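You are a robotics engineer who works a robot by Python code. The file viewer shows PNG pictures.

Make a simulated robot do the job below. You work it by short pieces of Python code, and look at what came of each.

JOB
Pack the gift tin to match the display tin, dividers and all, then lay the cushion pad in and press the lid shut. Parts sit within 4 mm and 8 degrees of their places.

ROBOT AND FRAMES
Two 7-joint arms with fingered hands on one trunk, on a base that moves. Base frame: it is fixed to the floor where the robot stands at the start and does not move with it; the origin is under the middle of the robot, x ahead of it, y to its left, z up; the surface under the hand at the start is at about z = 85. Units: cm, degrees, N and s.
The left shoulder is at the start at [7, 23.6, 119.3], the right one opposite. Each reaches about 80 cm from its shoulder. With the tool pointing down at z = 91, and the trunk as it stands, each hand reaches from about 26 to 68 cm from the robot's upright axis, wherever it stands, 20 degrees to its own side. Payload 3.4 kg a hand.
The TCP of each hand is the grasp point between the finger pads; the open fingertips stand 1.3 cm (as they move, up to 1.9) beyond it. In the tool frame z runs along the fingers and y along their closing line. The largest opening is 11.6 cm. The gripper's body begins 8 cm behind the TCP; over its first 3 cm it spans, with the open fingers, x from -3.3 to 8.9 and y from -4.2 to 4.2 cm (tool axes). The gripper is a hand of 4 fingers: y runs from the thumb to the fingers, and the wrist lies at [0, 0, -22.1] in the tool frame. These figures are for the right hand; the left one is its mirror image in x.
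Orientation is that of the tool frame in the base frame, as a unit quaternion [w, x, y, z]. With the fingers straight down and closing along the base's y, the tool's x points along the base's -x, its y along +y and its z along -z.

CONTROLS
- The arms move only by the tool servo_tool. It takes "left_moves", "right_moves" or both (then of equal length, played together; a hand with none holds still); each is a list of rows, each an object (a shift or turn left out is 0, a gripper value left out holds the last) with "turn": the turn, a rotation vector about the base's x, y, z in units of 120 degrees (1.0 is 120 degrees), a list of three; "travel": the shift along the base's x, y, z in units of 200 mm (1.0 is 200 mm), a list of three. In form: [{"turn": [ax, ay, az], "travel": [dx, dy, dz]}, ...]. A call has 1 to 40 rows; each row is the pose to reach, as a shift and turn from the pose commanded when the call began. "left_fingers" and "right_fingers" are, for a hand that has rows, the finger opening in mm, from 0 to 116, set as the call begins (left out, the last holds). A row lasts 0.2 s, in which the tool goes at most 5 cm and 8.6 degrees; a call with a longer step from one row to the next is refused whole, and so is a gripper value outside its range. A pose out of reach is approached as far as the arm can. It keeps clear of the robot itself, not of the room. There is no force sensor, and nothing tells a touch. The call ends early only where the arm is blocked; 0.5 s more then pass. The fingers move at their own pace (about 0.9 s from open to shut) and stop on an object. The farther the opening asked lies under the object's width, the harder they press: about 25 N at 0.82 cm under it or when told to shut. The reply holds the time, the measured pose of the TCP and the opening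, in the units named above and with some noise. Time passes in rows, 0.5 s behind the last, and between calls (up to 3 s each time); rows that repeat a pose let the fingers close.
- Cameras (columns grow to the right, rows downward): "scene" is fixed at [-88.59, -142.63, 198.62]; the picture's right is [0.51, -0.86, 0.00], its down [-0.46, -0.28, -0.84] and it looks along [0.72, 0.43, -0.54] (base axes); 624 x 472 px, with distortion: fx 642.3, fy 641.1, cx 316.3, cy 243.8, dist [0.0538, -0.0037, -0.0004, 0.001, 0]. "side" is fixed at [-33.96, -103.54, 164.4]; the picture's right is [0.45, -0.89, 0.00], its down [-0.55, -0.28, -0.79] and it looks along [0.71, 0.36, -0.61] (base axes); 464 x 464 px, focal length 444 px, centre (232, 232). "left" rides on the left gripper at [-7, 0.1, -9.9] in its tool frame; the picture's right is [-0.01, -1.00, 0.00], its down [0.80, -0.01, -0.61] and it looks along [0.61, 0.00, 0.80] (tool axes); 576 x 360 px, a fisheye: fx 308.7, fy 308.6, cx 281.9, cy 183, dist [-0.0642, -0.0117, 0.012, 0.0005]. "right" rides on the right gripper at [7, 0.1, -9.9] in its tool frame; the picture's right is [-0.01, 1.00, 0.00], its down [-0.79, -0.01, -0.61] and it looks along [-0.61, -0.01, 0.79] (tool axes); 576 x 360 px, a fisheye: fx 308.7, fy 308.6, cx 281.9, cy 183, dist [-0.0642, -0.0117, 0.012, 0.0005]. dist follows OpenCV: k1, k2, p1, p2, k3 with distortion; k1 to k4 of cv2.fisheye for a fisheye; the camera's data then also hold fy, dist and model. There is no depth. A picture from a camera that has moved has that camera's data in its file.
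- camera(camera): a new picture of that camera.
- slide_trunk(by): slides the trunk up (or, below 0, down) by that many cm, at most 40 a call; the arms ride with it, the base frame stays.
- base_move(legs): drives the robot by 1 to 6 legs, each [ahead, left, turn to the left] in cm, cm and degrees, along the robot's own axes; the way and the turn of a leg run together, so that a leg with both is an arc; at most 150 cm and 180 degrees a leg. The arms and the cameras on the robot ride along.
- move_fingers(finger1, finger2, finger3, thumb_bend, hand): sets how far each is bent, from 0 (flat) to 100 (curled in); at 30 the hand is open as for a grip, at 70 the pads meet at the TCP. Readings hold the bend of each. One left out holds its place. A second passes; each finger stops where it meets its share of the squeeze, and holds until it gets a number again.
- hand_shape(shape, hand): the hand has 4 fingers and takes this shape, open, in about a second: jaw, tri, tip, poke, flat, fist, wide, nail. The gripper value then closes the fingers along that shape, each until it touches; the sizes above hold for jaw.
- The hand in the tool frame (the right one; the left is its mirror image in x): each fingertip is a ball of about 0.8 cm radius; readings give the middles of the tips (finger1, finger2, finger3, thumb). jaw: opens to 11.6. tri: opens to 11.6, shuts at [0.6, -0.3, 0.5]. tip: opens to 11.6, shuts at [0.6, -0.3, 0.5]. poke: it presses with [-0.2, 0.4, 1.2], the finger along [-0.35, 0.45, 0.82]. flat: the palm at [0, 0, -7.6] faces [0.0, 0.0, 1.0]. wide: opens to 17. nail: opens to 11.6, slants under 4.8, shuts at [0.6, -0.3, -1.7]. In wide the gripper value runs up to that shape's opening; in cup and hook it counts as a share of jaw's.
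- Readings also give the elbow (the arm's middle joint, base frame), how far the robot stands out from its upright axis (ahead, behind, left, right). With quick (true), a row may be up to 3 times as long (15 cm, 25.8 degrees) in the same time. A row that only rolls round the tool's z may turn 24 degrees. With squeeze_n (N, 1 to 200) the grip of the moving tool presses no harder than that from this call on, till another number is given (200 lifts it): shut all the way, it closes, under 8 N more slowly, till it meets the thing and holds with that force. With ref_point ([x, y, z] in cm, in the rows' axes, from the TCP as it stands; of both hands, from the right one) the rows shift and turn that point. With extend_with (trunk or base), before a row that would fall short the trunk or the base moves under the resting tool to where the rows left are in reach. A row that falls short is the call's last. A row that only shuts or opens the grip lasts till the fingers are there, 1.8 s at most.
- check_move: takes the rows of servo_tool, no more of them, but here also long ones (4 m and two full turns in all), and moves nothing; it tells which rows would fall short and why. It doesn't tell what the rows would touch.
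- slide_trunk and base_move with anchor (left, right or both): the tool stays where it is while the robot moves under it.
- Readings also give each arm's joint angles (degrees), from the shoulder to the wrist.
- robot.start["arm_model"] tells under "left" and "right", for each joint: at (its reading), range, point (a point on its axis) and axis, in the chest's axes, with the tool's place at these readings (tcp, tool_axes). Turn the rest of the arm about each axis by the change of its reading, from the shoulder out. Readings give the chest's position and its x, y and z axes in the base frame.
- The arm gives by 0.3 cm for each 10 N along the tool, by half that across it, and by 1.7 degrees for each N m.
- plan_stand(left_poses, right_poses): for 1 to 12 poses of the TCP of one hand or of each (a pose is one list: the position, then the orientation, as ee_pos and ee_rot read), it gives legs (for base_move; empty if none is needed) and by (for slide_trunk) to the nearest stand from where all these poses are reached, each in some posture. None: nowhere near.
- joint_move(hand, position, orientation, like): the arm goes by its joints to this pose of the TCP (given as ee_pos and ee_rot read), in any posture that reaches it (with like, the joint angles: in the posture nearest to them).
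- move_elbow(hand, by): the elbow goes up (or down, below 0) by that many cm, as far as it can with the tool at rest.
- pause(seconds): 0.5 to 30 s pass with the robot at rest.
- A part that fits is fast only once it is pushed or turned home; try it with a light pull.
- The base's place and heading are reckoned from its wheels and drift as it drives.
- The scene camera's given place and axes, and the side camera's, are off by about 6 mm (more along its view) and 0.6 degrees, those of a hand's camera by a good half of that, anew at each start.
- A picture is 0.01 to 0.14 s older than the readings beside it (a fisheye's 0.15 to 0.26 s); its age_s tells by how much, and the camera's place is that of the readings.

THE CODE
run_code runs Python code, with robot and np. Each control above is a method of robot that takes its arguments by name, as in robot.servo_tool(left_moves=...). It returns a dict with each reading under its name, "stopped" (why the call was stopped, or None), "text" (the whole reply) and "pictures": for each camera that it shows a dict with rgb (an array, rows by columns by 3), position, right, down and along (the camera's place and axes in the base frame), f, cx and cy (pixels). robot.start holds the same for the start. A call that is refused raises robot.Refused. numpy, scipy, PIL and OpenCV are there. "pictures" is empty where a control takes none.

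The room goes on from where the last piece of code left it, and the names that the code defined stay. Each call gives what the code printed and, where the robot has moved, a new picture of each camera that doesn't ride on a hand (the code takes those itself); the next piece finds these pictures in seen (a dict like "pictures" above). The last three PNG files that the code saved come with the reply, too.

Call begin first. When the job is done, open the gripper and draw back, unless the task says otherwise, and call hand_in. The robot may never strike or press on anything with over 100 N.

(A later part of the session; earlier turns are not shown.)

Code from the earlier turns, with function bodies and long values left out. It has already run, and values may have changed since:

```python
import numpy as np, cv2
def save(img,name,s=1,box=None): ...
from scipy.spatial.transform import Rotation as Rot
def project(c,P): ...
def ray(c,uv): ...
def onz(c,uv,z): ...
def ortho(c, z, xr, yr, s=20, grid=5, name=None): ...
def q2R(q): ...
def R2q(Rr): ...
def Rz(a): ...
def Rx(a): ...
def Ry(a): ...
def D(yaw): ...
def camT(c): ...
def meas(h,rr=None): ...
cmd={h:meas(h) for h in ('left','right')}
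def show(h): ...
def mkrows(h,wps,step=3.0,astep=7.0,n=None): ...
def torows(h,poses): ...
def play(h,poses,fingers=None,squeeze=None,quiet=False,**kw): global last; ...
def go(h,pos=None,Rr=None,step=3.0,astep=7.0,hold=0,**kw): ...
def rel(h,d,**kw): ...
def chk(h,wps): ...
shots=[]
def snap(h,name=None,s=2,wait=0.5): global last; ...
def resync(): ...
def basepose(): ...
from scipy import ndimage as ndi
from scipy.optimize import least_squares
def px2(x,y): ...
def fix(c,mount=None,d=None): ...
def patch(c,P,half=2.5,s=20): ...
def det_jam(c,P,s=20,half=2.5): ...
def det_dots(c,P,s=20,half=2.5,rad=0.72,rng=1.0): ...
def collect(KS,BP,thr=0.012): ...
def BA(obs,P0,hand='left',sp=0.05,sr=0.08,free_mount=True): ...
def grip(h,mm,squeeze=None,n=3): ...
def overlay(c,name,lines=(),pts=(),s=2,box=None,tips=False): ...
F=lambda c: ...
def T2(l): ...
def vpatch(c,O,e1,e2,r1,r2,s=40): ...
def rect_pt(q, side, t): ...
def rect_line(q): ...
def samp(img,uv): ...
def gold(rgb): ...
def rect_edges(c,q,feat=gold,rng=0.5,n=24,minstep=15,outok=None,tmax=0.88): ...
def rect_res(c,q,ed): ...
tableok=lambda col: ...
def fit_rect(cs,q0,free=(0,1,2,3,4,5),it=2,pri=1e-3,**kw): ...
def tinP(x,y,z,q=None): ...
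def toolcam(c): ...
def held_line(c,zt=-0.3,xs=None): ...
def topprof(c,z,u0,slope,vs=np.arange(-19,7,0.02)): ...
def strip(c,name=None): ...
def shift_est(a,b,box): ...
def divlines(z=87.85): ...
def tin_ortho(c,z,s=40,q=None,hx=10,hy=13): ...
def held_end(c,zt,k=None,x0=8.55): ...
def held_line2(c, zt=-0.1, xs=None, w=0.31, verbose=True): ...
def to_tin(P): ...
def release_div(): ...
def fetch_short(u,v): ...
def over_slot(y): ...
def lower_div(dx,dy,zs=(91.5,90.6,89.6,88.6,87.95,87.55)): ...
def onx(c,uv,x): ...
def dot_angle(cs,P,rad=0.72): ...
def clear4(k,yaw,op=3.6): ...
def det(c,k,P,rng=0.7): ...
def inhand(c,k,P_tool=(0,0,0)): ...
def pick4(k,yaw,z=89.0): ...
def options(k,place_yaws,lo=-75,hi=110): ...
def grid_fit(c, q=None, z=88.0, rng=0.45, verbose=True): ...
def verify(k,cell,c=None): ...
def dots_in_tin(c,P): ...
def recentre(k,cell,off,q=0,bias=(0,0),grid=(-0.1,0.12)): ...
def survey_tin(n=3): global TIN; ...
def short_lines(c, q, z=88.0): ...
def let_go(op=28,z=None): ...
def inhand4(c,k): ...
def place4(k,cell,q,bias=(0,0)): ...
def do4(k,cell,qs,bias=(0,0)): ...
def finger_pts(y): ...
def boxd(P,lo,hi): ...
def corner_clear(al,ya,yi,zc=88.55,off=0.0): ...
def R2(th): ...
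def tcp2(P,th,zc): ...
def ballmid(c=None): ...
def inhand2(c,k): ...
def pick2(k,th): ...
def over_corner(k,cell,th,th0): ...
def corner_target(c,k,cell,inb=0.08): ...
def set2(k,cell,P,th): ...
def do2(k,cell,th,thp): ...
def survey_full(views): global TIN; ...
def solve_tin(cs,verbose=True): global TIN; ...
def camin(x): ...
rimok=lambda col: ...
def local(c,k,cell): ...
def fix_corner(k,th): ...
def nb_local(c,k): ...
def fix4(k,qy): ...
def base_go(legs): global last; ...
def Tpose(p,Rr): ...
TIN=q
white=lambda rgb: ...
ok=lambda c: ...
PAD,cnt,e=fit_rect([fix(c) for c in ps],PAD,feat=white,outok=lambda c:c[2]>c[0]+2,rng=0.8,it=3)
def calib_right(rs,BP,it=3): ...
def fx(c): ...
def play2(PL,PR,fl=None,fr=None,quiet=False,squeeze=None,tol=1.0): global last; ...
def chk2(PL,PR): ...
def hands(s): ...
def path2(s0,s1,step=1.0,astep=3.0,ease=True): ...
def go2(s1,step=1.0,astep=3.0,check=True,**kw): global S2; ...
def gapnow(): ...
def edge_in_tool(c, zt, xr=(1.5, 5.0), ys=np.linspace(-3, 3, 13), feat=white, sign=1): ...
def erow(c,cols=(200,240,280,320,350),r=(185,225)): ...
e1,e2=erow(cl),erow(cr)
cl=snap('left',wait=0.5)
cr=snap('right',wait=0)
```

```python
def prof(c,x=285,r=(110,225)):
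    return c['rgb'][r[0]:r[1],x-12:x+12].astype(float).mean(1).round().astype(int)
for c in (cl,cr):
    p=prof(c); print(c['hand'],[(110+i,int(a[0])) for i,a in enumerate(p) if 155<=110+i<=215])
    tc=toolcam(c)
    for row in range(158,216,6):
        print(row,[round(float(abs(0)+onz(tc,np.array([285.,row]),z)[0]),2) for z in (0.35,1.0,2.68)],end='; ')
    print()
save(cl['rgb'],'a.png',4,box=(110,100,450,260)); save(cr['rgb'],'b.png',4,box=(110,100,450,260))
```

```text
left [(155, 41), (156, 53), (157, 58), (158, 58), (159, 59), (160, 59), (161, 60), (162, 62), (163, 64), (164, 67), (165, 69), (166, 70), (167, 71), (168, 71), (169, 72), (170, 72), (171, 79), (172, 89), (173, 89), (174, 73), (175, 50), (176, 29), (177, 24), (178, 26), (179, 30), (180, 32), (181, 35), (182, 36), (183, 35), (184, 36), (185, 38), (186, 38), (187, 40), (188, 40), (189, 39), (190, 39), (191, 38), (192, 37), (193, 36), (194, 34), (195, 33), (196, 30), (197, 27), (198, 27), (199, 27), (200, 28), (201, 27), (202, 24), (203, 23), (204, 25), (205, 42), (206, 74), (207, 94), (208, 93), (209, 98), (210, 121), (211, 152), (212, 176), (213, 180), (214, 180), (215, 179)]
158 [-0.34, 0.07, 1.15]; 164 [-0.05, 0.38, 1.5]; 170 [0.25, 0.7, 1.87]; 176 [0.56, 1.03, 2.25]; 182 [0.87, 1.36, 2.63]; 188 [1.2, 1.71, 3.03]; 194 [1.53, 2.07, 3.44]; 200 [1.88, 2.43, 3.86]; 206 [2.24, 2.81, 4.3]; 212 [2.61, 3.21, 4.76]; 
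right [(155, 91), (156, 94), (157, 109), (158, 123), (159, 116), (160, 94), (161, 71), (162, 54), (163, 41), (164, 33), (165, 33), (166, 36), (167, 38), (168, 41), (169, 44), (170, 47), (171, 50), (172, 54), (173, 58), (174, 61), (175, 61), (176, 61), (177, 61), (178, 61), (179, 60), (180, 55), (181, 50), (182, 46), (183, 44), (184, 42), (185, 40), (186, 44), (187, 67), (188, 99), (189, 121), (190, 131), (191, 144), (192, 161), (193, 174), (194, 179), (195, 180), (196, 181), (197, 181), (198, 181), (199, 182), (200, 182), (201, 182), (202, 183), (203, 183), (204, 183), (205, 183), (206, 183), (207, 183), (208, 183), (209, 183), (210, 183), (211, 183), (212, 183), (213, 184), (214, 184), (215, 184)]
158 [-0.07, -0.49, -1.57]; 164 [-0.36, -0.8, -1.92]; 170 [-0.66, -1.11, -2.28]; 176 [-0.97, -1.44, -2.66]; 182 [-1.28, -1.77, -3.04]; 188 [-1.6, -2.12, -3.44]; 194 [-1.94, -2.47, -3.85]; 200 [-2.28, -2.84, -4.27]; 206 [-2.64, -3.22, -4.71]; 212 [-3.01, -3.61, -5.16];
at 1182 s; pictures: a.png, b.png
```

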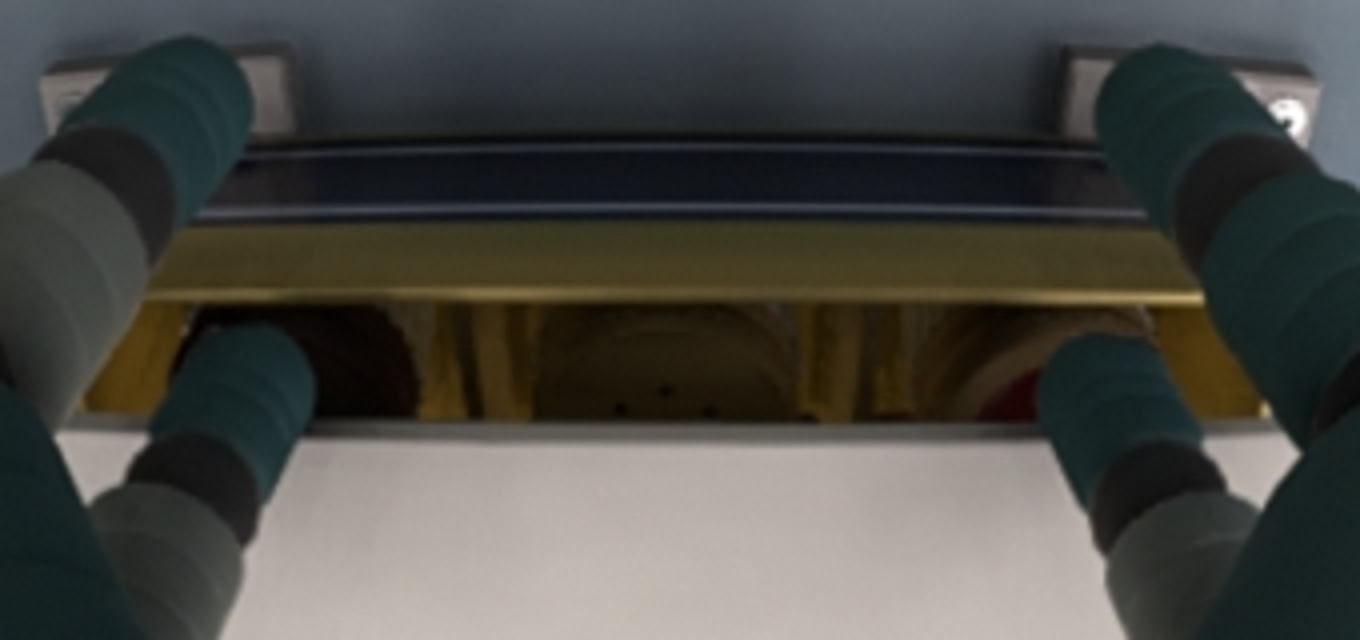

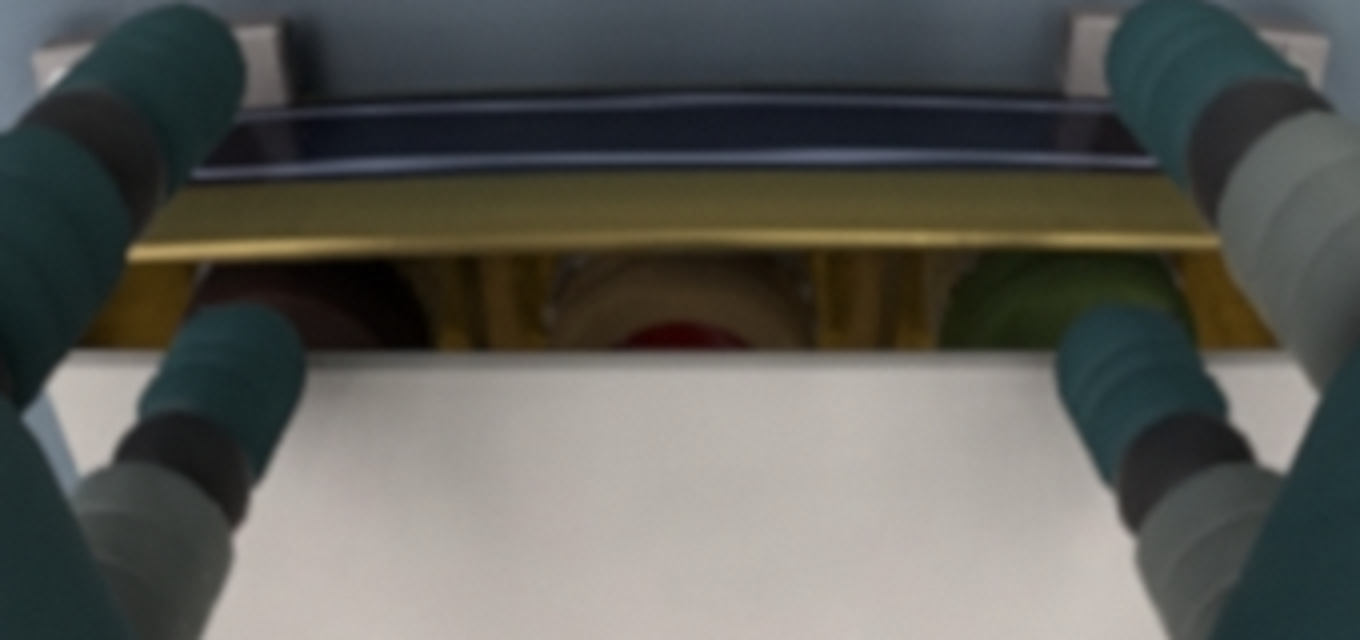

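```python
print('far right corner in tin frame',to_tin(onz(fx(cr),np.array([122.3,188.5]),90.9)))
go2([47.88,-43.25,90.55,0.52,10.95,0,0],step=0.4,check=False)
cl=snap('left',wait=0.4); cr=snap('right',wait=0)
for c in (cl,cr):
    p=prof(c); print(c['hand'],[(110+i,int(a[0])) for i,a in enumerate(p) if 170<=110+i<=215])
overlay(fx(cl),'a.png',lines=[rect_line(TIN)]); overlay(fx(cr),'b.png',lines=[rect_line(TIN)])
```

```text
far right corner in tin frame [  8.333 -11.276  90.9  ]
left pos [ 47.74 -29.55  90.93] err [-0.01  0.05 -0.1 ] rot err [-0.02  0.16 -0.06] open 8.34 j [105.4, 74.7, -123.6, 121.6, -96.6, 72.2, 47.2] elbow [ 25.7 -10.9 123.1] stop None
right pos [ 47.91 -56.97  91.17] err [-0.06  0.11 -0.02] rot err [-0.32 -0.04 -0.15] open 8.38 j [71.9, 12.8, -87.1, 98.3, -107.8, 91.4, 84.3] elbow [ 42.3 -87.2 113.8] stop None
Traceback (most recent call last):
  File "code102", line 3, in <module>
    cl=snap('left',wait=0.4); cr=snap('right',wait=0)
  File "code6", line 60, in snap
    if wait: last=robot.pause(seconds=wait)
                  ~~~~~~~~~~~^^^^^^^^^^^^^^
Refused: 0.4 is not a number from 0.5 to 30
at 1183 s; pictures: scene, side
```

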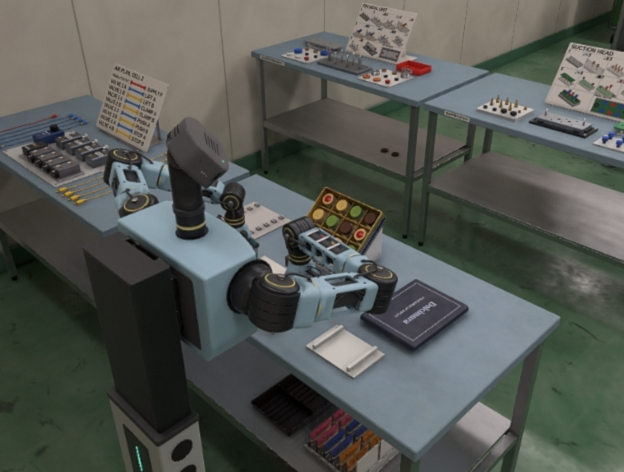

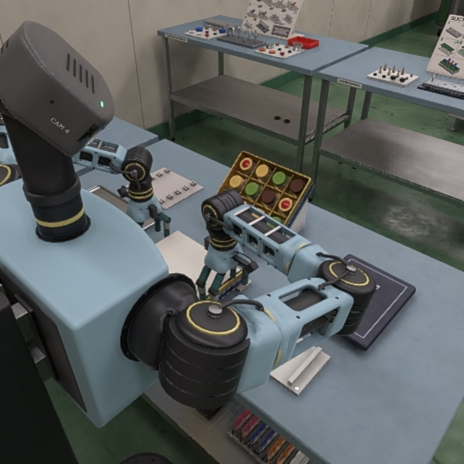

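```python
cl=snap('left',wait=0.5); cr=snap('right',wait=0)
for c in (cl,cr):
    p=prof(c); print(c['hand'],[(110+i,int(a[0])) for i,a in enumerate(p) if 170<=110+i<=215])
overlay(fx(cl),'a.png',lines=[rect_line(TIN)]); overlay(fx(cr),'b.png',lines=[rect_line(TIN)])
```

```text
left [(170, 62), (171, 62), (172, 64), (173, 66), (174, 67), (175, 69), (176, 71), (177, 73), (178, 75), (179, 76), (180, 77), (181, 77), (182, 77), (183, 82), (184, 109), (185, 127), (186, 123), (187, 84), (188, 46), (189, 27), (190, 27), (191, 31), (192, 33), (193, 34), (194, 33), (195, 28), (196, 25), (197, 25), (198, 23), (199, 24), (200, 24), (201, 24), (202, 23), (203, 22), (204, 27), (205, 49), (206, 69), (207, 80), (208, 80), (209, 93), (210, 126), (211, 161), (212, 181), (213, 184), (214, 183), (215, 184)]
right [(170, 95), (171, 95), (172, 95), (173, 101), (174, 121), (175, 138), (176, 137), (177, 117), (178, 85), (179, 52), (180, 31), (181, 27), (182, 30), (183, 32), (184, 34), (185, 37), (186, 49), (187, 70), (188, 90), (189, 103), (190, 117), (191, 140), (192, 162), (193, 175), (194, 178), (195, 179), (196, 179), (197, 179), (198, 180), (199, 180), (200, 180), (201, 180), (202, 181), (203, 181), (204, 181), (205, 181), (206, 181), (207, 181), (208, 181), (209, 181), (210, 181), (211, 181), (212, 182), (213, 182), (214, 182), (215, 182)]
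at 1184 s; pictures: scene, side, a.png, b.png
```

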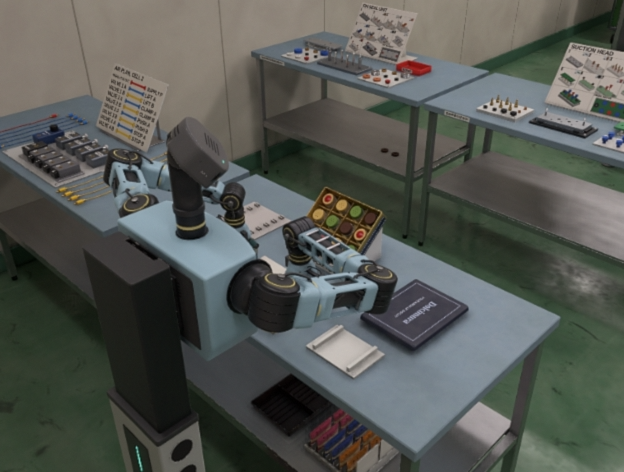

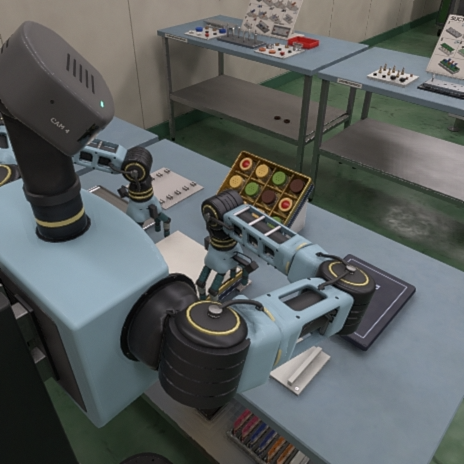

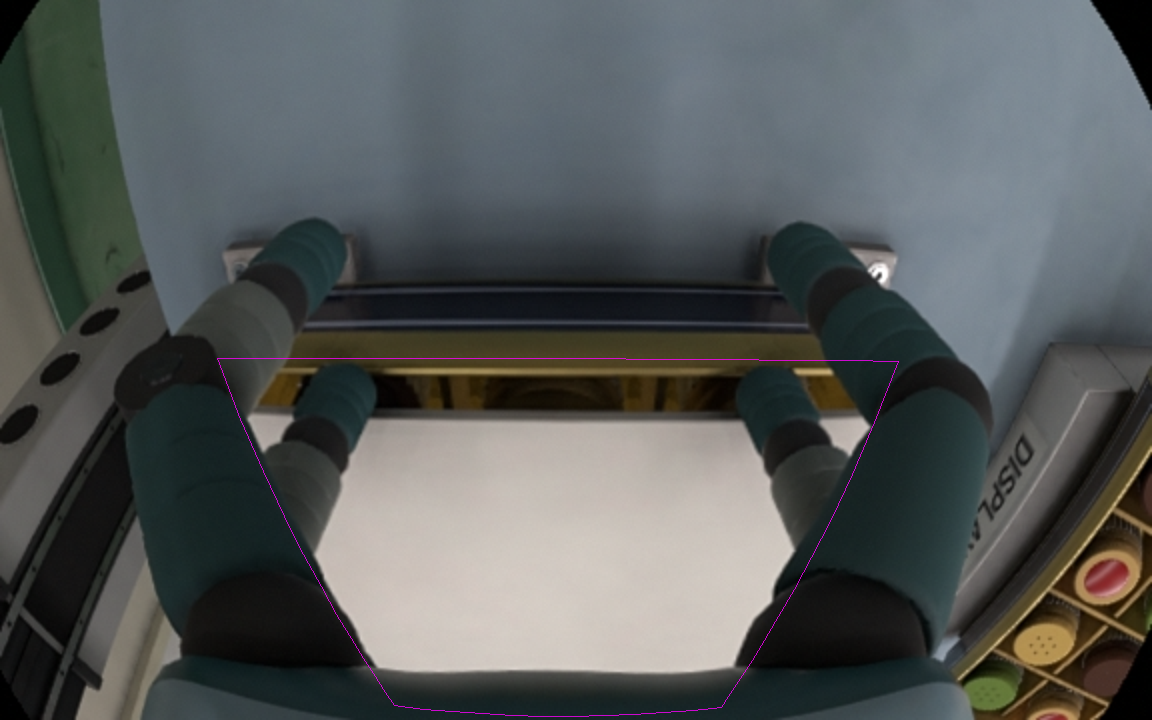

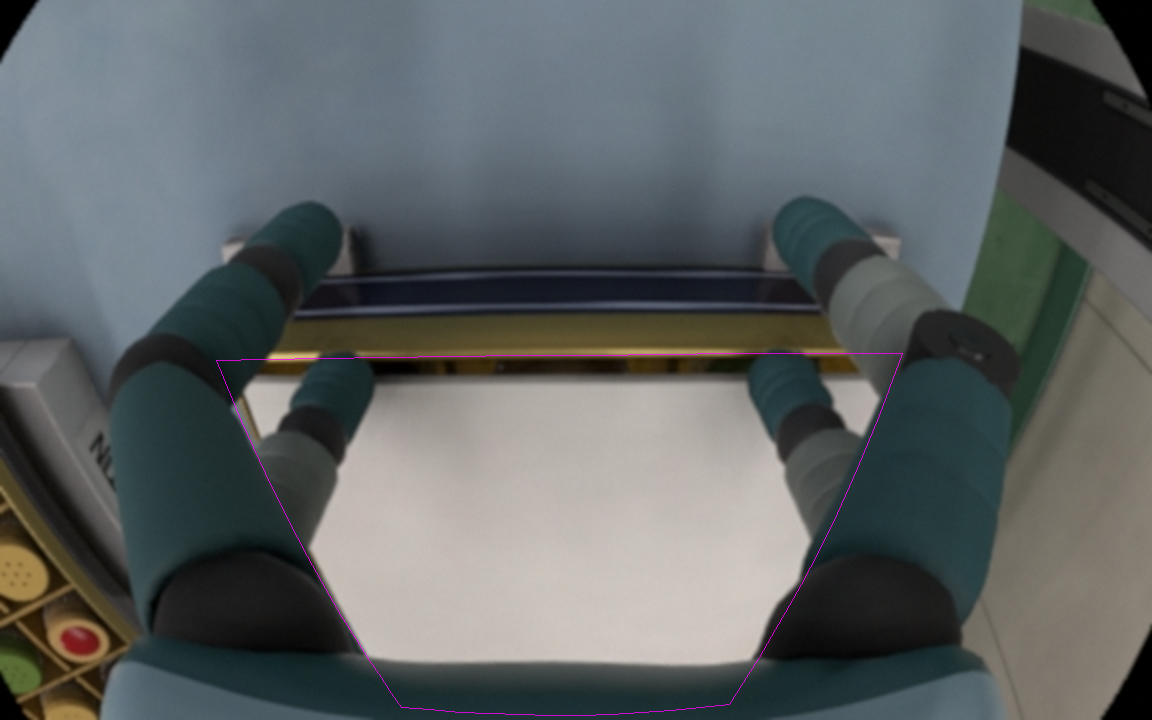

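```python
go2([47.88,-43.25,90.47,0.52,10.95,0,0],step=0.4,check=False,quiet=True)
go2([47.88,-43.25,90.5,0.52,12.0,0,0],step=0.35,check=False)
cl=snap('left',wait=0.7); cr=snap('right',wait=0)
overlay(fx(cl),'a.png'); overlay(fx(cr),'b.png')
```

```text
left pos [ 47.75 -28.74  91.04] err [-0.   -0.19  0.06] rot err [-0.02  0.16 -0.06] open 8.34 j [105.3, 76.2, -123.5, 121.3, -96.8, 72.4, 45.6] elbow [ 25.2 -10.4 122.6] stop None
right pos [ 48.07 -58.11  91.17] err [0.1  0.02 0.03] rot err [ 0.    0.   -0.06] open 8.38 j [71.7, 15.2, -87.1, 100.2, -107.8, 91.2, 83.9] elbow [ 41.9 -87.8 113.4] stop None
at 1188 s; pictures: scene, side, a.png, b.png
```

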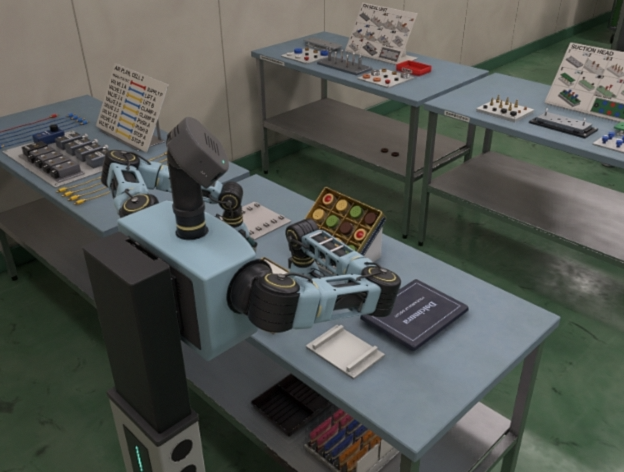

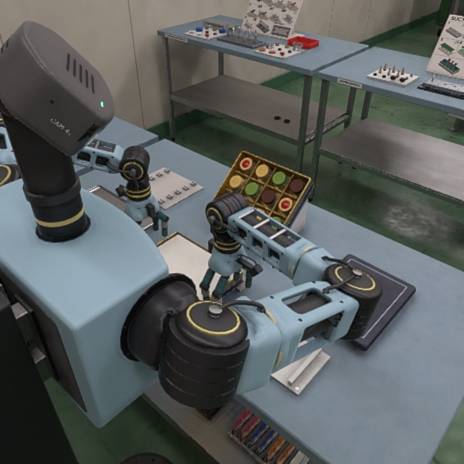

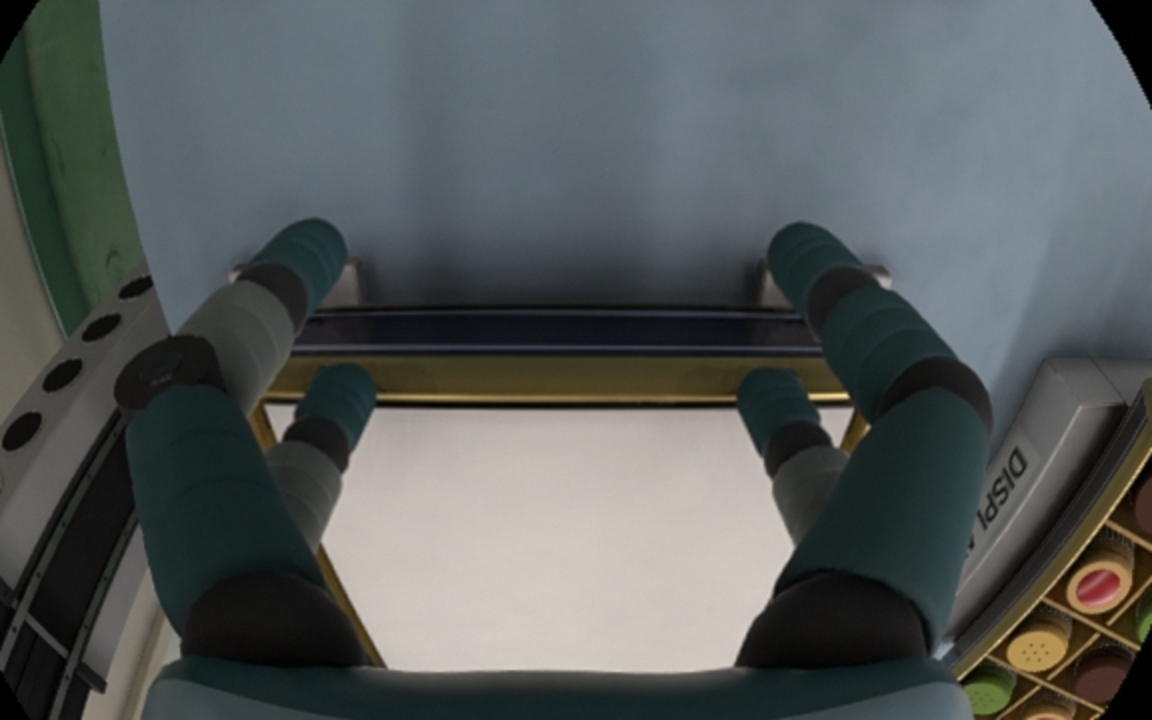

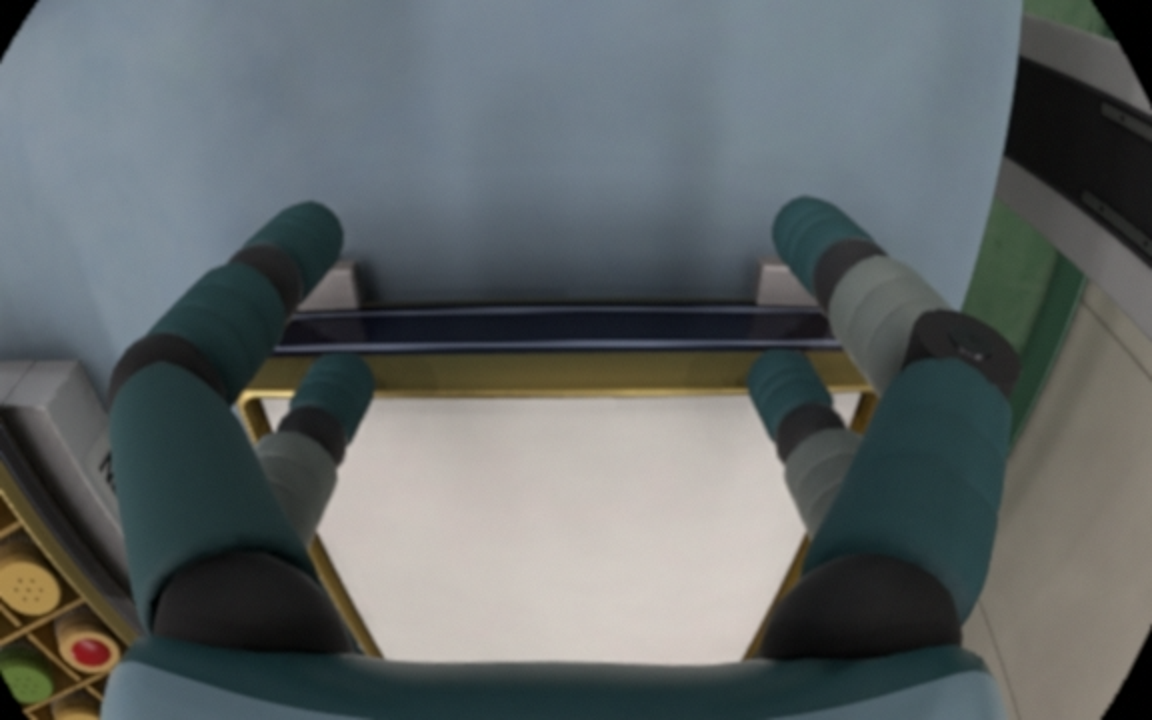

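```python
go2([47.88,-43.25,102,0.52,12.0,0,0],step=2.5,check=False,quiet=True)
go('right',np.array((47,-92,103.)),D(90),quiet=True)
cs=[]
for p,Rr in [((48,-38,103),D(90)),((48,-48,103),D(90)),((51,-43,104),D(45)),((52,-43.4,104),D(0)),((46,-43.4,103),D(0))]:
    go('left',np.array(p,float),Rr,fingers=116,quiet=True); cs.append(snap('left'))
lum=lambda rgb: rgb[...,2].astype(float)
qt,cnt,e=fit_rect([fix(c) for c in cs],TIN,free=(0,1,2),outok=tableok,rng=0.6,it=3); print(qt,cnt,e)
qp,cnt,e=fit_rect([fix(c) for c in cs],[47.9,-43.3,0.5,8.4,11.3,89.25],feat=lum,outok=lambda c:True,rng=0.6,it=3); print(qp,cnt,e)
overlay(fix(cs[1]),'a.png'); overlay(fix(cs[3]),'b.png')
```

```text
[ 47.852 -43.065   0.702   9.08   12.     89.64 ] [[24, 0, 24, 24], [14, 0, 14, 24], [9, 7, 22, 24], [16, 24, 24, 24], [0, 20, 24, 19]] 0.03942215547525141
[ 47.878 -43.248   0.53    8.387  11.296  89.214] [[24, 6, 24, 24], [14, 0, 14, 24], [15, 14, 24, 24], [24, 24, 24, 24], [0, 20, 24, 20]] 0.029718347886499075
at 1204 s; pictures: scene, side, a.png, b.png
```

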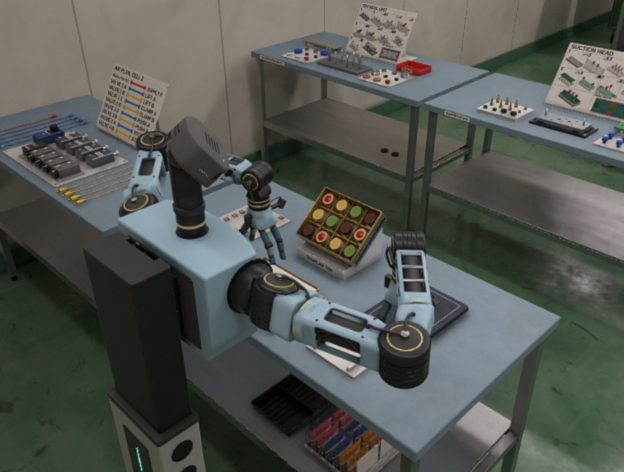

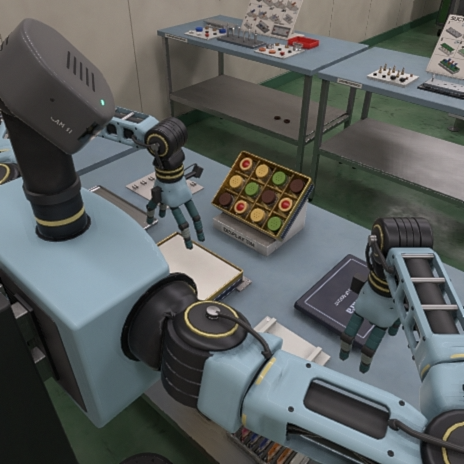

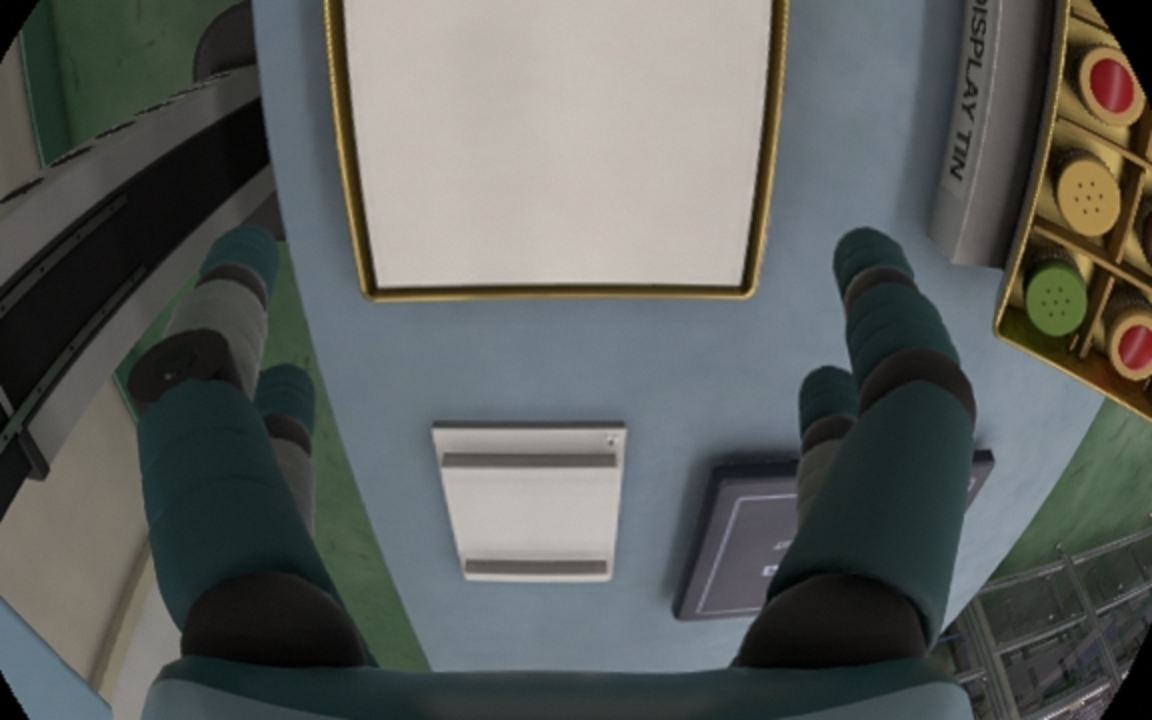

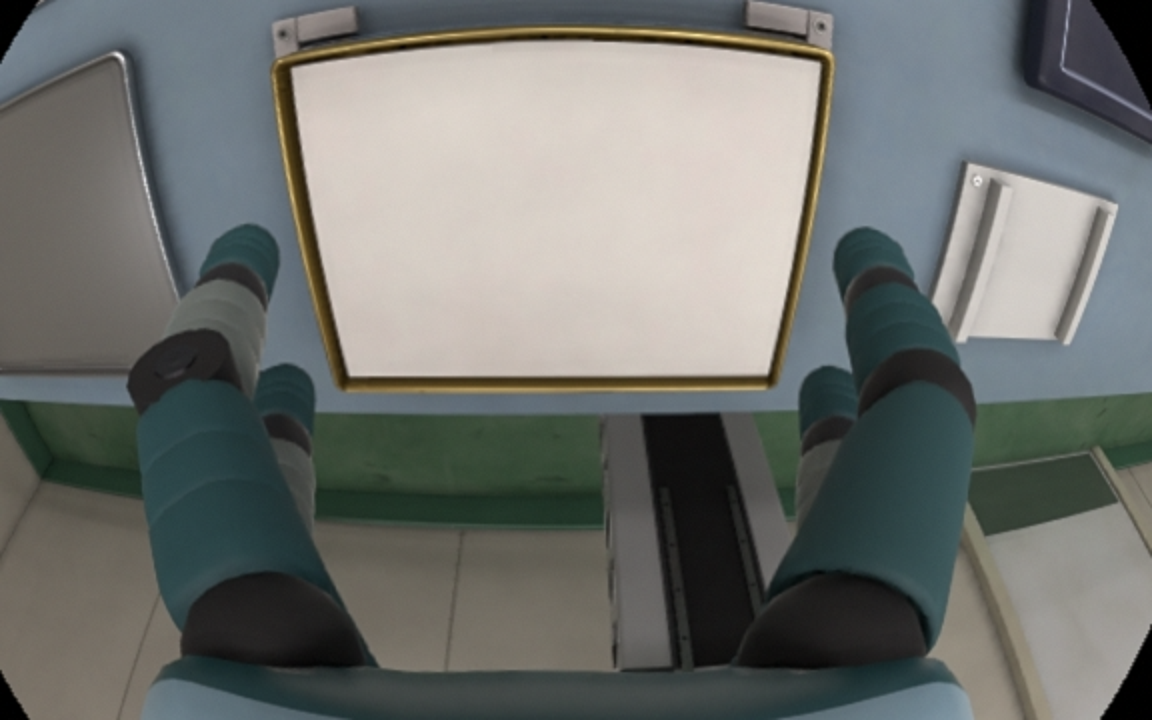

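```python
TIN=qt
go('left',np.array((50,-50,104.)),D(90),quiet=True)
ls=[]
for p,Rr in [((56,-90,102),D(90)),((66,-92,100),D(90)),((66,-80,102),D(90)),((62,-80,102),D(0))]:
    t=chk('right',[(np.array(p,float),Rr)]); print(t[:250].split('\n')[0])
    if not t.startswith('every'): continue
    go('right',np.array(p,float),Rr,fingers=116); ls.append(snap('right'))
ortho(fx(ls[1]),88.0,(52,86),(-98,-62),s=24,name='a.png'); ortho(fx(ls[-1]),88.0,(52,86),(-98,-62),s=24,name='b.png')
ortho(fix(cs[1]),87.2,(35,58),(-88,-62),s=24,name='c.png')
print(robot.start['arm_model']['left']['joints'] if 'joints' in robot.start['arm_model']['left'] else robot.start['arm_model'])
```

```text
every row is in reach
right pos [ 55.92 -90.03 101.97] err [-0.08 -0.03 -0.03] rot err [0.16 0.02 0.05] open 11.53 j [77.9, 63.6, -72.4, 104.3, -93.6, 97.8, 39.6] elbow [  30.7 -107.2  120.3] stop None
every row is in reach
right pos [ 66.05 -92.11  99.93] err [ 0.05 -0.11 -0.07] rot err [0.16 0.02 0.05] open 11.53 j [79.9, 46.5, -74.1, 71.7, -99.2, 95.8, 23.8] elbow [  36.8 -101.8  119.6] stop None
every row is in reach
right pos [ 65.92 -79.92 102.05] err [-0.08  0.08  0.05] rot err [0.   0.   0.05] open 11.53 j [82.3, 33.6, -74.3, 74.1, -99.6, 98.9, 38.8] elbow [ 40.4 -96.4 120.2] stop None
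every row is in reach
right pos [ 62.02 -79.97 101.81] err [ 0.02  0.03 -0.19] rot err [-0.1  -0.13 -0.17] open 11.53 j [77.3, 39.6, -69.4, 87.8, -100.8, 101.7, 135.4] elbow [ 38.6 -99.1 118.7] stop None
{'left': {'at': [108.25, 4.27, -78.65, 70.73, -76.36, 107.49, -19.61], 'range': [[-66.0, 170.0], [-23.0, 147.0], [-147.0, 147.0], [2.0, 144.0], [-164.0, 164.0], [-115.0, 115.0], [-172.0, 172.0]], 'point': [[6.75, 17.07, 0.0], [6.75, 23.76, -0.01], [14.52, 24.37, 2.57], [32.66, 23.0, 9.19], [38.31, 15.4, 12.79], [44.9, -3.13, 19.04], [44.91, -3.14, 13.54]], 'axis': [[0.0, -1.0, 0.0012], [-0.3152, 0.0012, 0.949], [-0.9464, -0.0748, -0.3142], [0.3229, -0.1975, -0.9256], [-0.3191, 0.898, -0.3029], [0.942, 0.3355, 0.0024], [-0.0031, 0.0016, 1.0]], 'slides': [False, False, False, False, False, False, False], 'tcp': [44.97, -3.16, -3.1], 'tool_axes': [[-1.0, 0.0, -0.0031], [0.0, 1.0, -0.0016], [0.0031, -0.0016, -1.0]]}, 'right': {'at': [20.9, 133.39, 10.61, 126.3, -37.03, 90.15, 122.14], 'range': [[-66.0, 170.0], [-23.0, 147.0], [-147.0, 147.0], [2.0, 144.0], [-164.0, 164.0], [-115.0, 115.0], [-172.0, 172.0]], 'point': [[6.75, -16.77, 0.04], [6.75, -23.46, 0.05], [4.73, -29.42, 5.32], [2.51, -42.95, 18.98], [11.64, -39.25, 21.32], [29.11, -28.26, 21.41], [29.13, -28.27, 15.91]], 'axis': [[0.0, -1.0, 0.0012], [-0.9335, -0.0004, -0.3587], [-0.2464, -0.7259, 0.6421], [-0.428, 0.6759, 0.5999], [0.8467, 0.5321, 0.0045], [-0.5321, 0.8467, -0.0029], [0.0031, -0.0015, -1.0]], 'slides': [False, False, False, False, False, False, False], 'tcp': [29.18, -28.3, -0.73], 'tool_axes': [[-1.0, -0.0001, -0.0031], [-0.0001, 1.0, -0.0015], [0.0031, -0.0015, -1.0]]}}
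at 1217 s; pictures: scene, side, a.png, b.png, c.png
```

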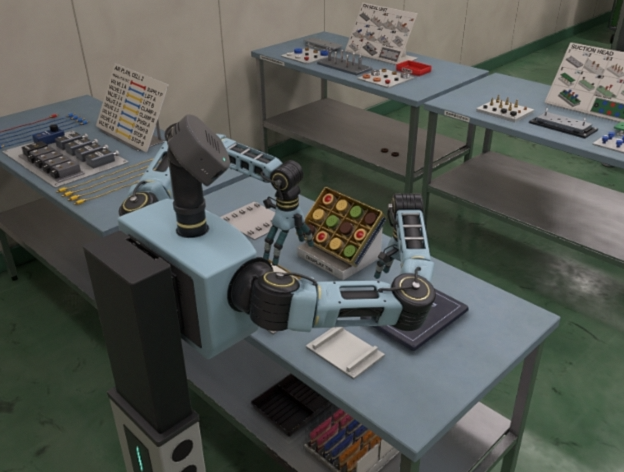

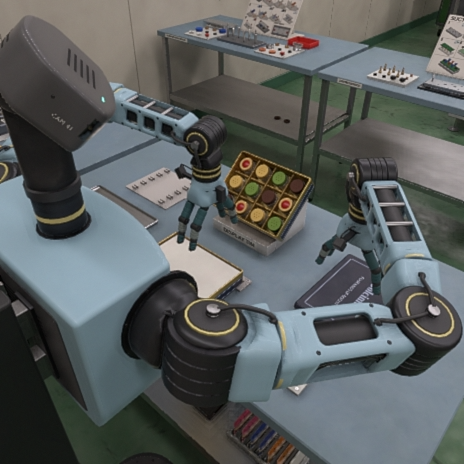

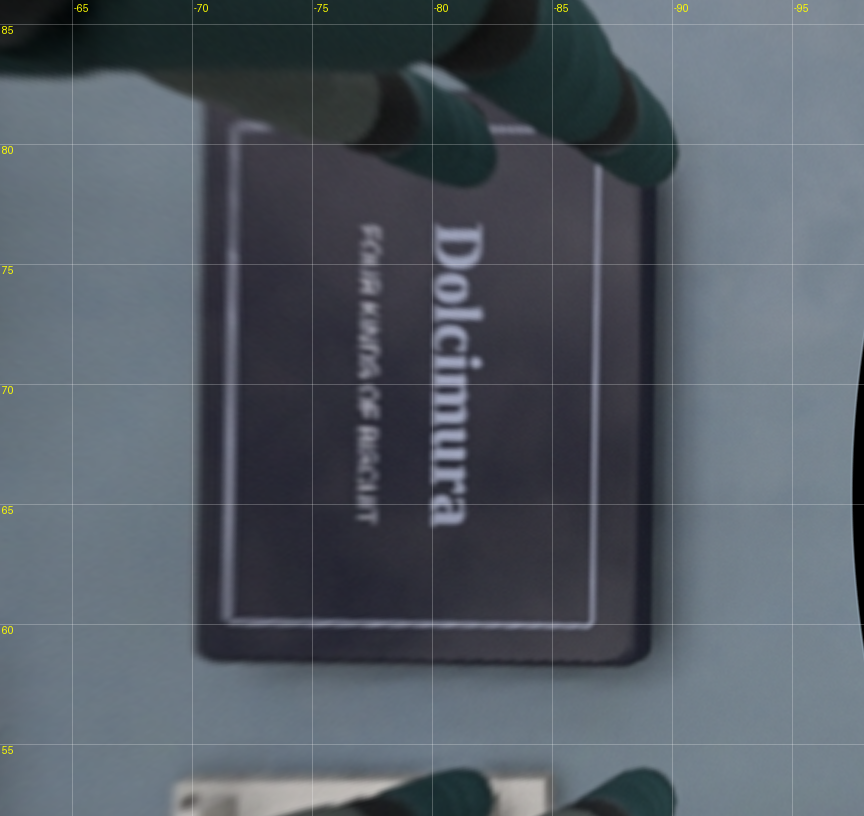

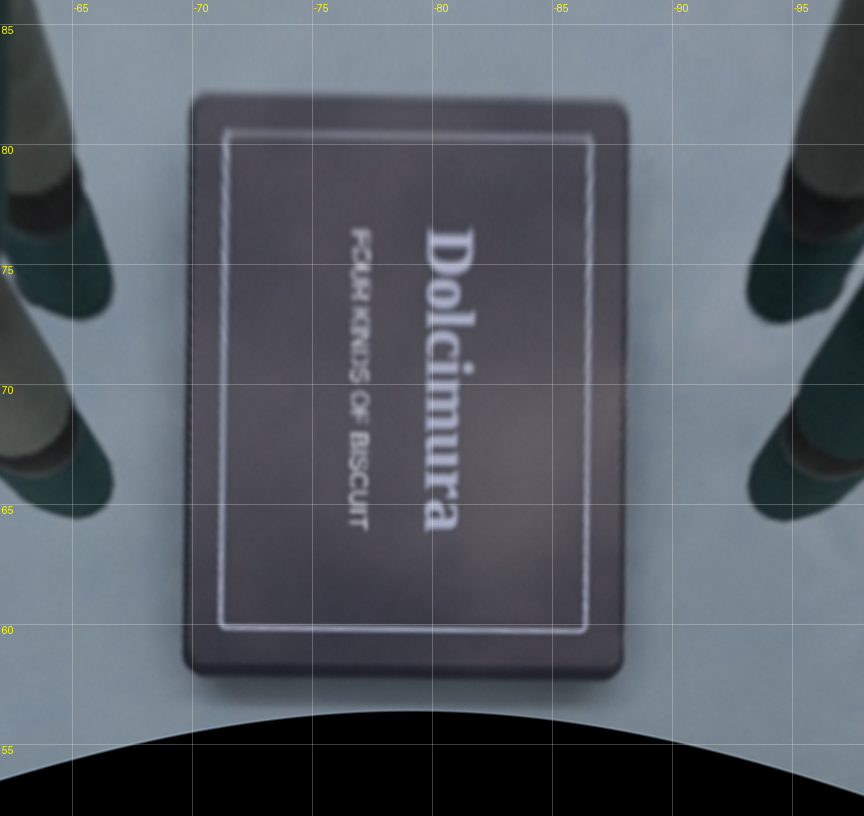

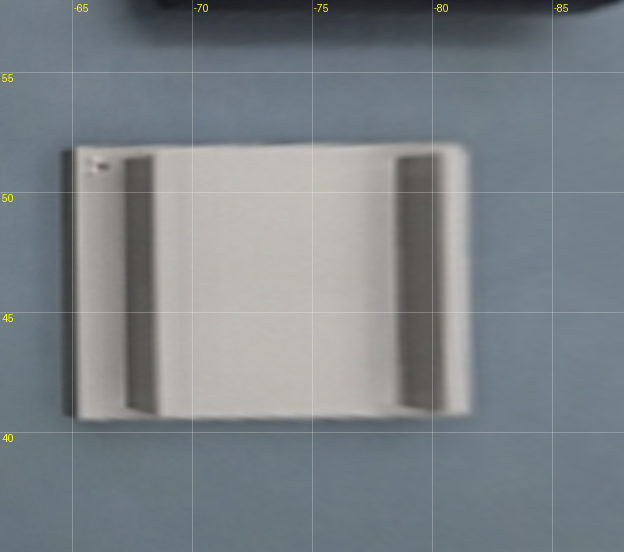

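```python
def lidframe(q): return np.array([q[0],q[1],q[5]]),Rz(q[2])*(Rx(q[6])*Ry(q[7]) if len(q)>6 else Rot.identity())
def lidP(q,P): p,Rr=lidframe(q); return p+Rr.apply(P)
def ridges(c,q,rng=0.7,n=24,minc=14,ymax=322):
    g=c['rgb'].astype(float); img=ndi.spline_filter(g[...,2]); out=[]
    for side in range(4):
        nv=np.array([[1,0,0],[0,1,0],[-1,0,0],[0,-1,0]][side],float); tv=np.cross([0,0,1],nv); hn,ht=(q[3],q[4]) if side%2==0 else (q[4],q[3])
        for t in np.linspace(-0.92,0.92,n):
            p=nv*hn+tv*ht*t; uv=project(c,lidP(q,p))
            if not(5<uv[0]<570 and 4<uv[1]<ymax): continue
            ss=np.arange(-rng-0.4,rng+0.4,0.01); G=p+ss[:,None,None]*nv+np.linspace(-0.25,0.25,5)[None,:,None]*tv
            UV=project(c,lidP(q,G.reshape(-1,3)).reshape(G.shape)); pr=samp(img,UV).mean(1)
            r=ndi.gaussian_filter1d(pr,5); k=40; sc=r[k:-k]-np.maximum(r[:-2*k],r[2*k:]); i=np.argmax(sc)
            if sc[i]<minc: continue
            j=i+k; w=r[j-12:j+13]; j2=j-12+np.argmax(w)
            cols=[ndi.map_coordinates(g[...,ch],[UV[[j-k,j2,j+k],2,1],UV[[j-k,j2,j+k],2,0]],order=1,mode='nearest') for ch in range(3)]
            cols=np.array(cols).T
            if (cols[:,0]<cols[:,1]-7).any(): continue
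            out.append((side,UV[j2,2]))
    return out
def ridge_res(c,q,ed):
    if not ed: return np.zeros(0)
    p,Rr=lidframe(q); o=Rr.inv().apply(np.asarray(c['position'])-p); d=Rr.inv().apply(ray(c,np.array([e[1] for e in ed]))); l=o+d*(-o[2]/d[:,2])[:,None]
    s=np.array([e[0] for e in ed]); return np.choose(s,[l[:,0]-q[3],l[:,1]-q[4],-l[:,0]-q[3],-l[:,1]-q[4]])
def fit_lid(cs,q0,free=(0,1,2,3,4,5),it=3,pri=1e-3,**kw):
    q=np.array(q0,float); free=list(free)
    for _ in range(it):
        E=[ridges(c,q,**kw) for c in cs]
        def res(x):
            qq=q.copy(); qq[free]=x; return np.r_[np.concatenate([ridge_res(c,qq,e) for c,e in zip(cs,E)]),(x-q[free])*pri]
        f=least_squares(res,q[free],loss='soft_l1',f_scale=0.03); q[free]=f.x
    return q,[[sum(x[0]==s for x in e) for s in range(4)] for e in E],round(float(np.median(np.abs(f.fun))),3)
def lidline(q,hx=None,hy=None,dz=0):
    hx=hx or q[3]; hy=hy or q[4]; return lidP(q,np.array([[hx,hy,dz],[-hx,hy,dz],[-hx,-hy,dz],[hx,-hy,dz],[hx,hy,dz]]))
LID,cnt,e=fit_lid([fx(c) for c in ls],[70.1,-79,-90.7,7.6,10.3,87.7,0,0]); print(LID,cnt,e)
overlay(fx(ls[1]),'a.png',lines=[lidline(LID)])
go('right',np.array((52,-92,104.)),D(90),quiet=True)
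go('left',np.array((50,-45,104.)),D(90),quiet=True)
print(basepose())
base_go([[2.0,-14.0,0]])
show('left');show('right')
```

```text
[ 70.371 -78.883 -90.637   7.719  10.463  87.584   0.      0.   ] [[19, 8, 13, 24], [23, 4, 24, 24], [3, 17, 24, 23], [24, 24, 24, 24]] 0.03
(array([  9.47, -60.02]), 0.0)
stopped None
(array([ 11.15, -74.06]), -0.09999999999999964)
left pos [ 52.03 -58.94 104.08] err [0. 0. 0.] rot err [ 0.02 -0.16  0.  ] open 11.62 j [111.1, 47.4, -105.3, 117.6, -77.3, 84.0, 67.8] elbow [ 37.6 -31.8 128.8] stop None
right pos [  53.92 -105.85  103.86] err [0. 0. 0.] rot err [-0.25  0.05  0.  ] open 11.53 j [77.2, 72.3, -68.0, 113.1, -89.9, 100.7, 40.1] elbow [  28.8 -122.7  120.8] stop None
at 1224 s; pictures: scene, side, a.png
```

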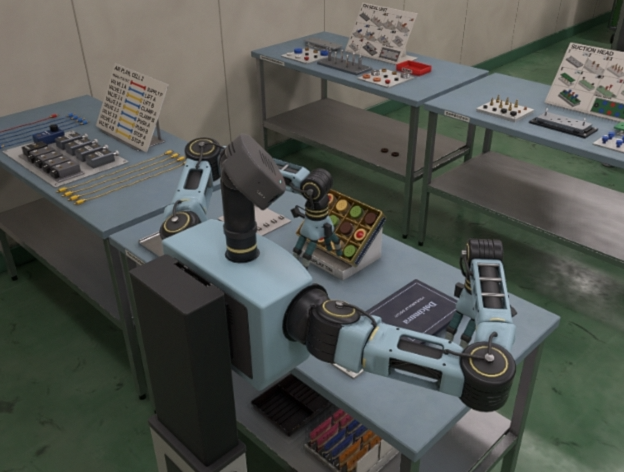

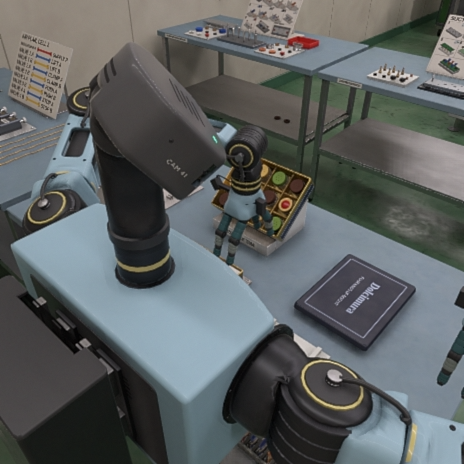

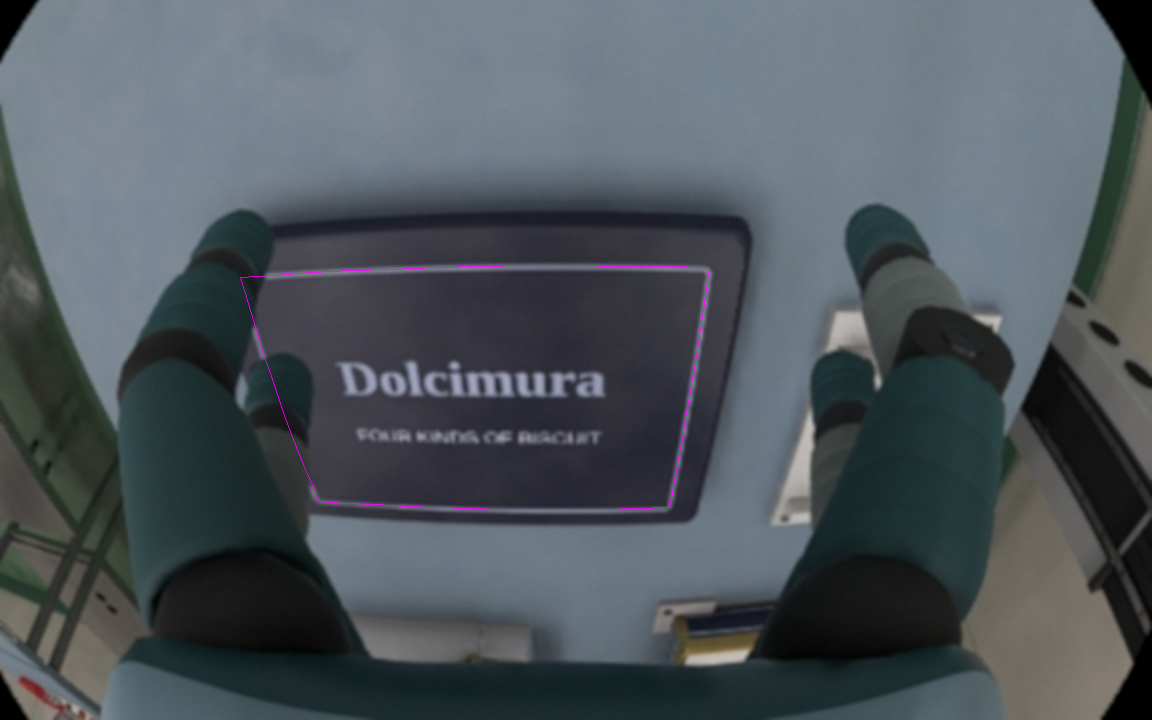

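```python
cmd['left']=(np.array([51.97,-58.85,104.]),D(90)); cmd['right']=(np.array([53.97,-105.85,104.]),D(90))
ll=[]; lr=[]
for p,Rr in [((58,-68,103),D(90)),((66,-74,101),D(90)),((68,-68,96),D(90))]:
    t=chk('left',[(np.array(p,float),Rr)]); print(t[:250].split('\n')[0])
    if not t.startswith('every'): continue
    go('left',np.array(p,float),Rr); ll.append(snap('left'))
for p,Rr in [((60,-94,103),D(90)),((70,-91,96),D(90))]:
    t=chk('right',[(np.array(p,float),Rr)]); print(t[:250].split('\n')[0])
    if not t.startswith('every'): continue
    go('right',np.array(p,float),Rr); lr.append(snap('right'))
qL,cnt,e=fit_lid([fx(c) for c in ll],LID); print(qL,cnt,e)
for c in ll+lr: print(c['hand'],fit_lid([fx(c)],LID,free=(0,1,2,5)))
overlay(fx(ll[-1]),'a.png',lines=[lidline(qL)]); overlay(fx(lr[-1]),'b.png',lines=[lidline(qL)])
```

```text
every row is in reach
left pos [ 57.94 -68.2  102.96] err [-0.06 -0.2  -0.04] rot err [ 0.25 -0.05  0.05] open 11.62 j [105.4, 24.6, -102.9, 94.2, -76.4, 82.9, 67.2] elbow [ 43.7 -41.5 128.3] stop None
every row is in reach
left pos [ 66.07 -74.16 100.94] err [ 0.07 -0.16 -0.06] rot err [0.23 0.11 0.05] open 11.62 j [98.6, 3.6, -102.4, 58.7, -76.4, 84.6, 53.5] elbow [ 45.4 -51.3 125.4] stop None
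every row is in reach
left pos [ 68.12 -68.07  96.01] err [ 0.12 -0.07  0.01] rot err [0.14 0.18 0.05] open 11.62 j [94.1, 11.0, -105.2, 60.4, -79.4, 79.5, 48.0] elbow [ 45.6 -47.9 123.2] stop None
every row is in reach
right pos [ 59.88 -93.9  102.97] err [-0.12  0.1  -0.03] rot err [-0.27  0.21  0.05] open 11.53 j [79.3, 46.1, -70.9, 99.4, -95.7, 102.5, 51.5] elbow [  39.1 -115.1  119. ] stop None
every row is in reach
right pos [ 69.87 -90.96  95.93] err [-0.13  0.04 -0.07] rot err [-0.27  0.21  0.05] open 11.53 j [78.1, 25.8, -76.1, 64.2, -103.5, 93.2, 36.8] elbow [  43.8 -106.7  117.2] stop None
[ 70.307 -78.798 -90.609   7.703  10.508  87.703   0.      0.   ] [[14, 9, 24, 24], [22, 9, 24, 24], [24, 0, 21, 24]] 0.028
left (array([ 70.254, -78.699, -90.709,   7.719,  10.463,  87.76 ,   0.   ,   0.   ]), [[14, 9, 24, 24]], 0.02)
left (array([ 70.328, -78.821, -90.65 ,   7.719,  10.463,  87.703,   0.   ,   0.   ]), [[22, 9, 24, 24]], 0.018)
left (array([ 70.238, -78.834, -90.567,   7.719,  10.463,  87.691,   0.   ,   0.   ]), [[24, 0, 21, 24]], 0.01)
right (array([ 70.434, -78.826, -90.673,   7.719,  10.463,  87.829,   0.   ,   0.   ]), [[18, 0, 20, 24]], 0.003)
right (array([ 70.486, -78.848, -90.491,   7.719,  10.463,  87.845,   0.   ,   0.   ]), [[24, 18, 24, 19]], 0.01)
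at 1234 s; pictures: scene, side, a.png, b.png
```

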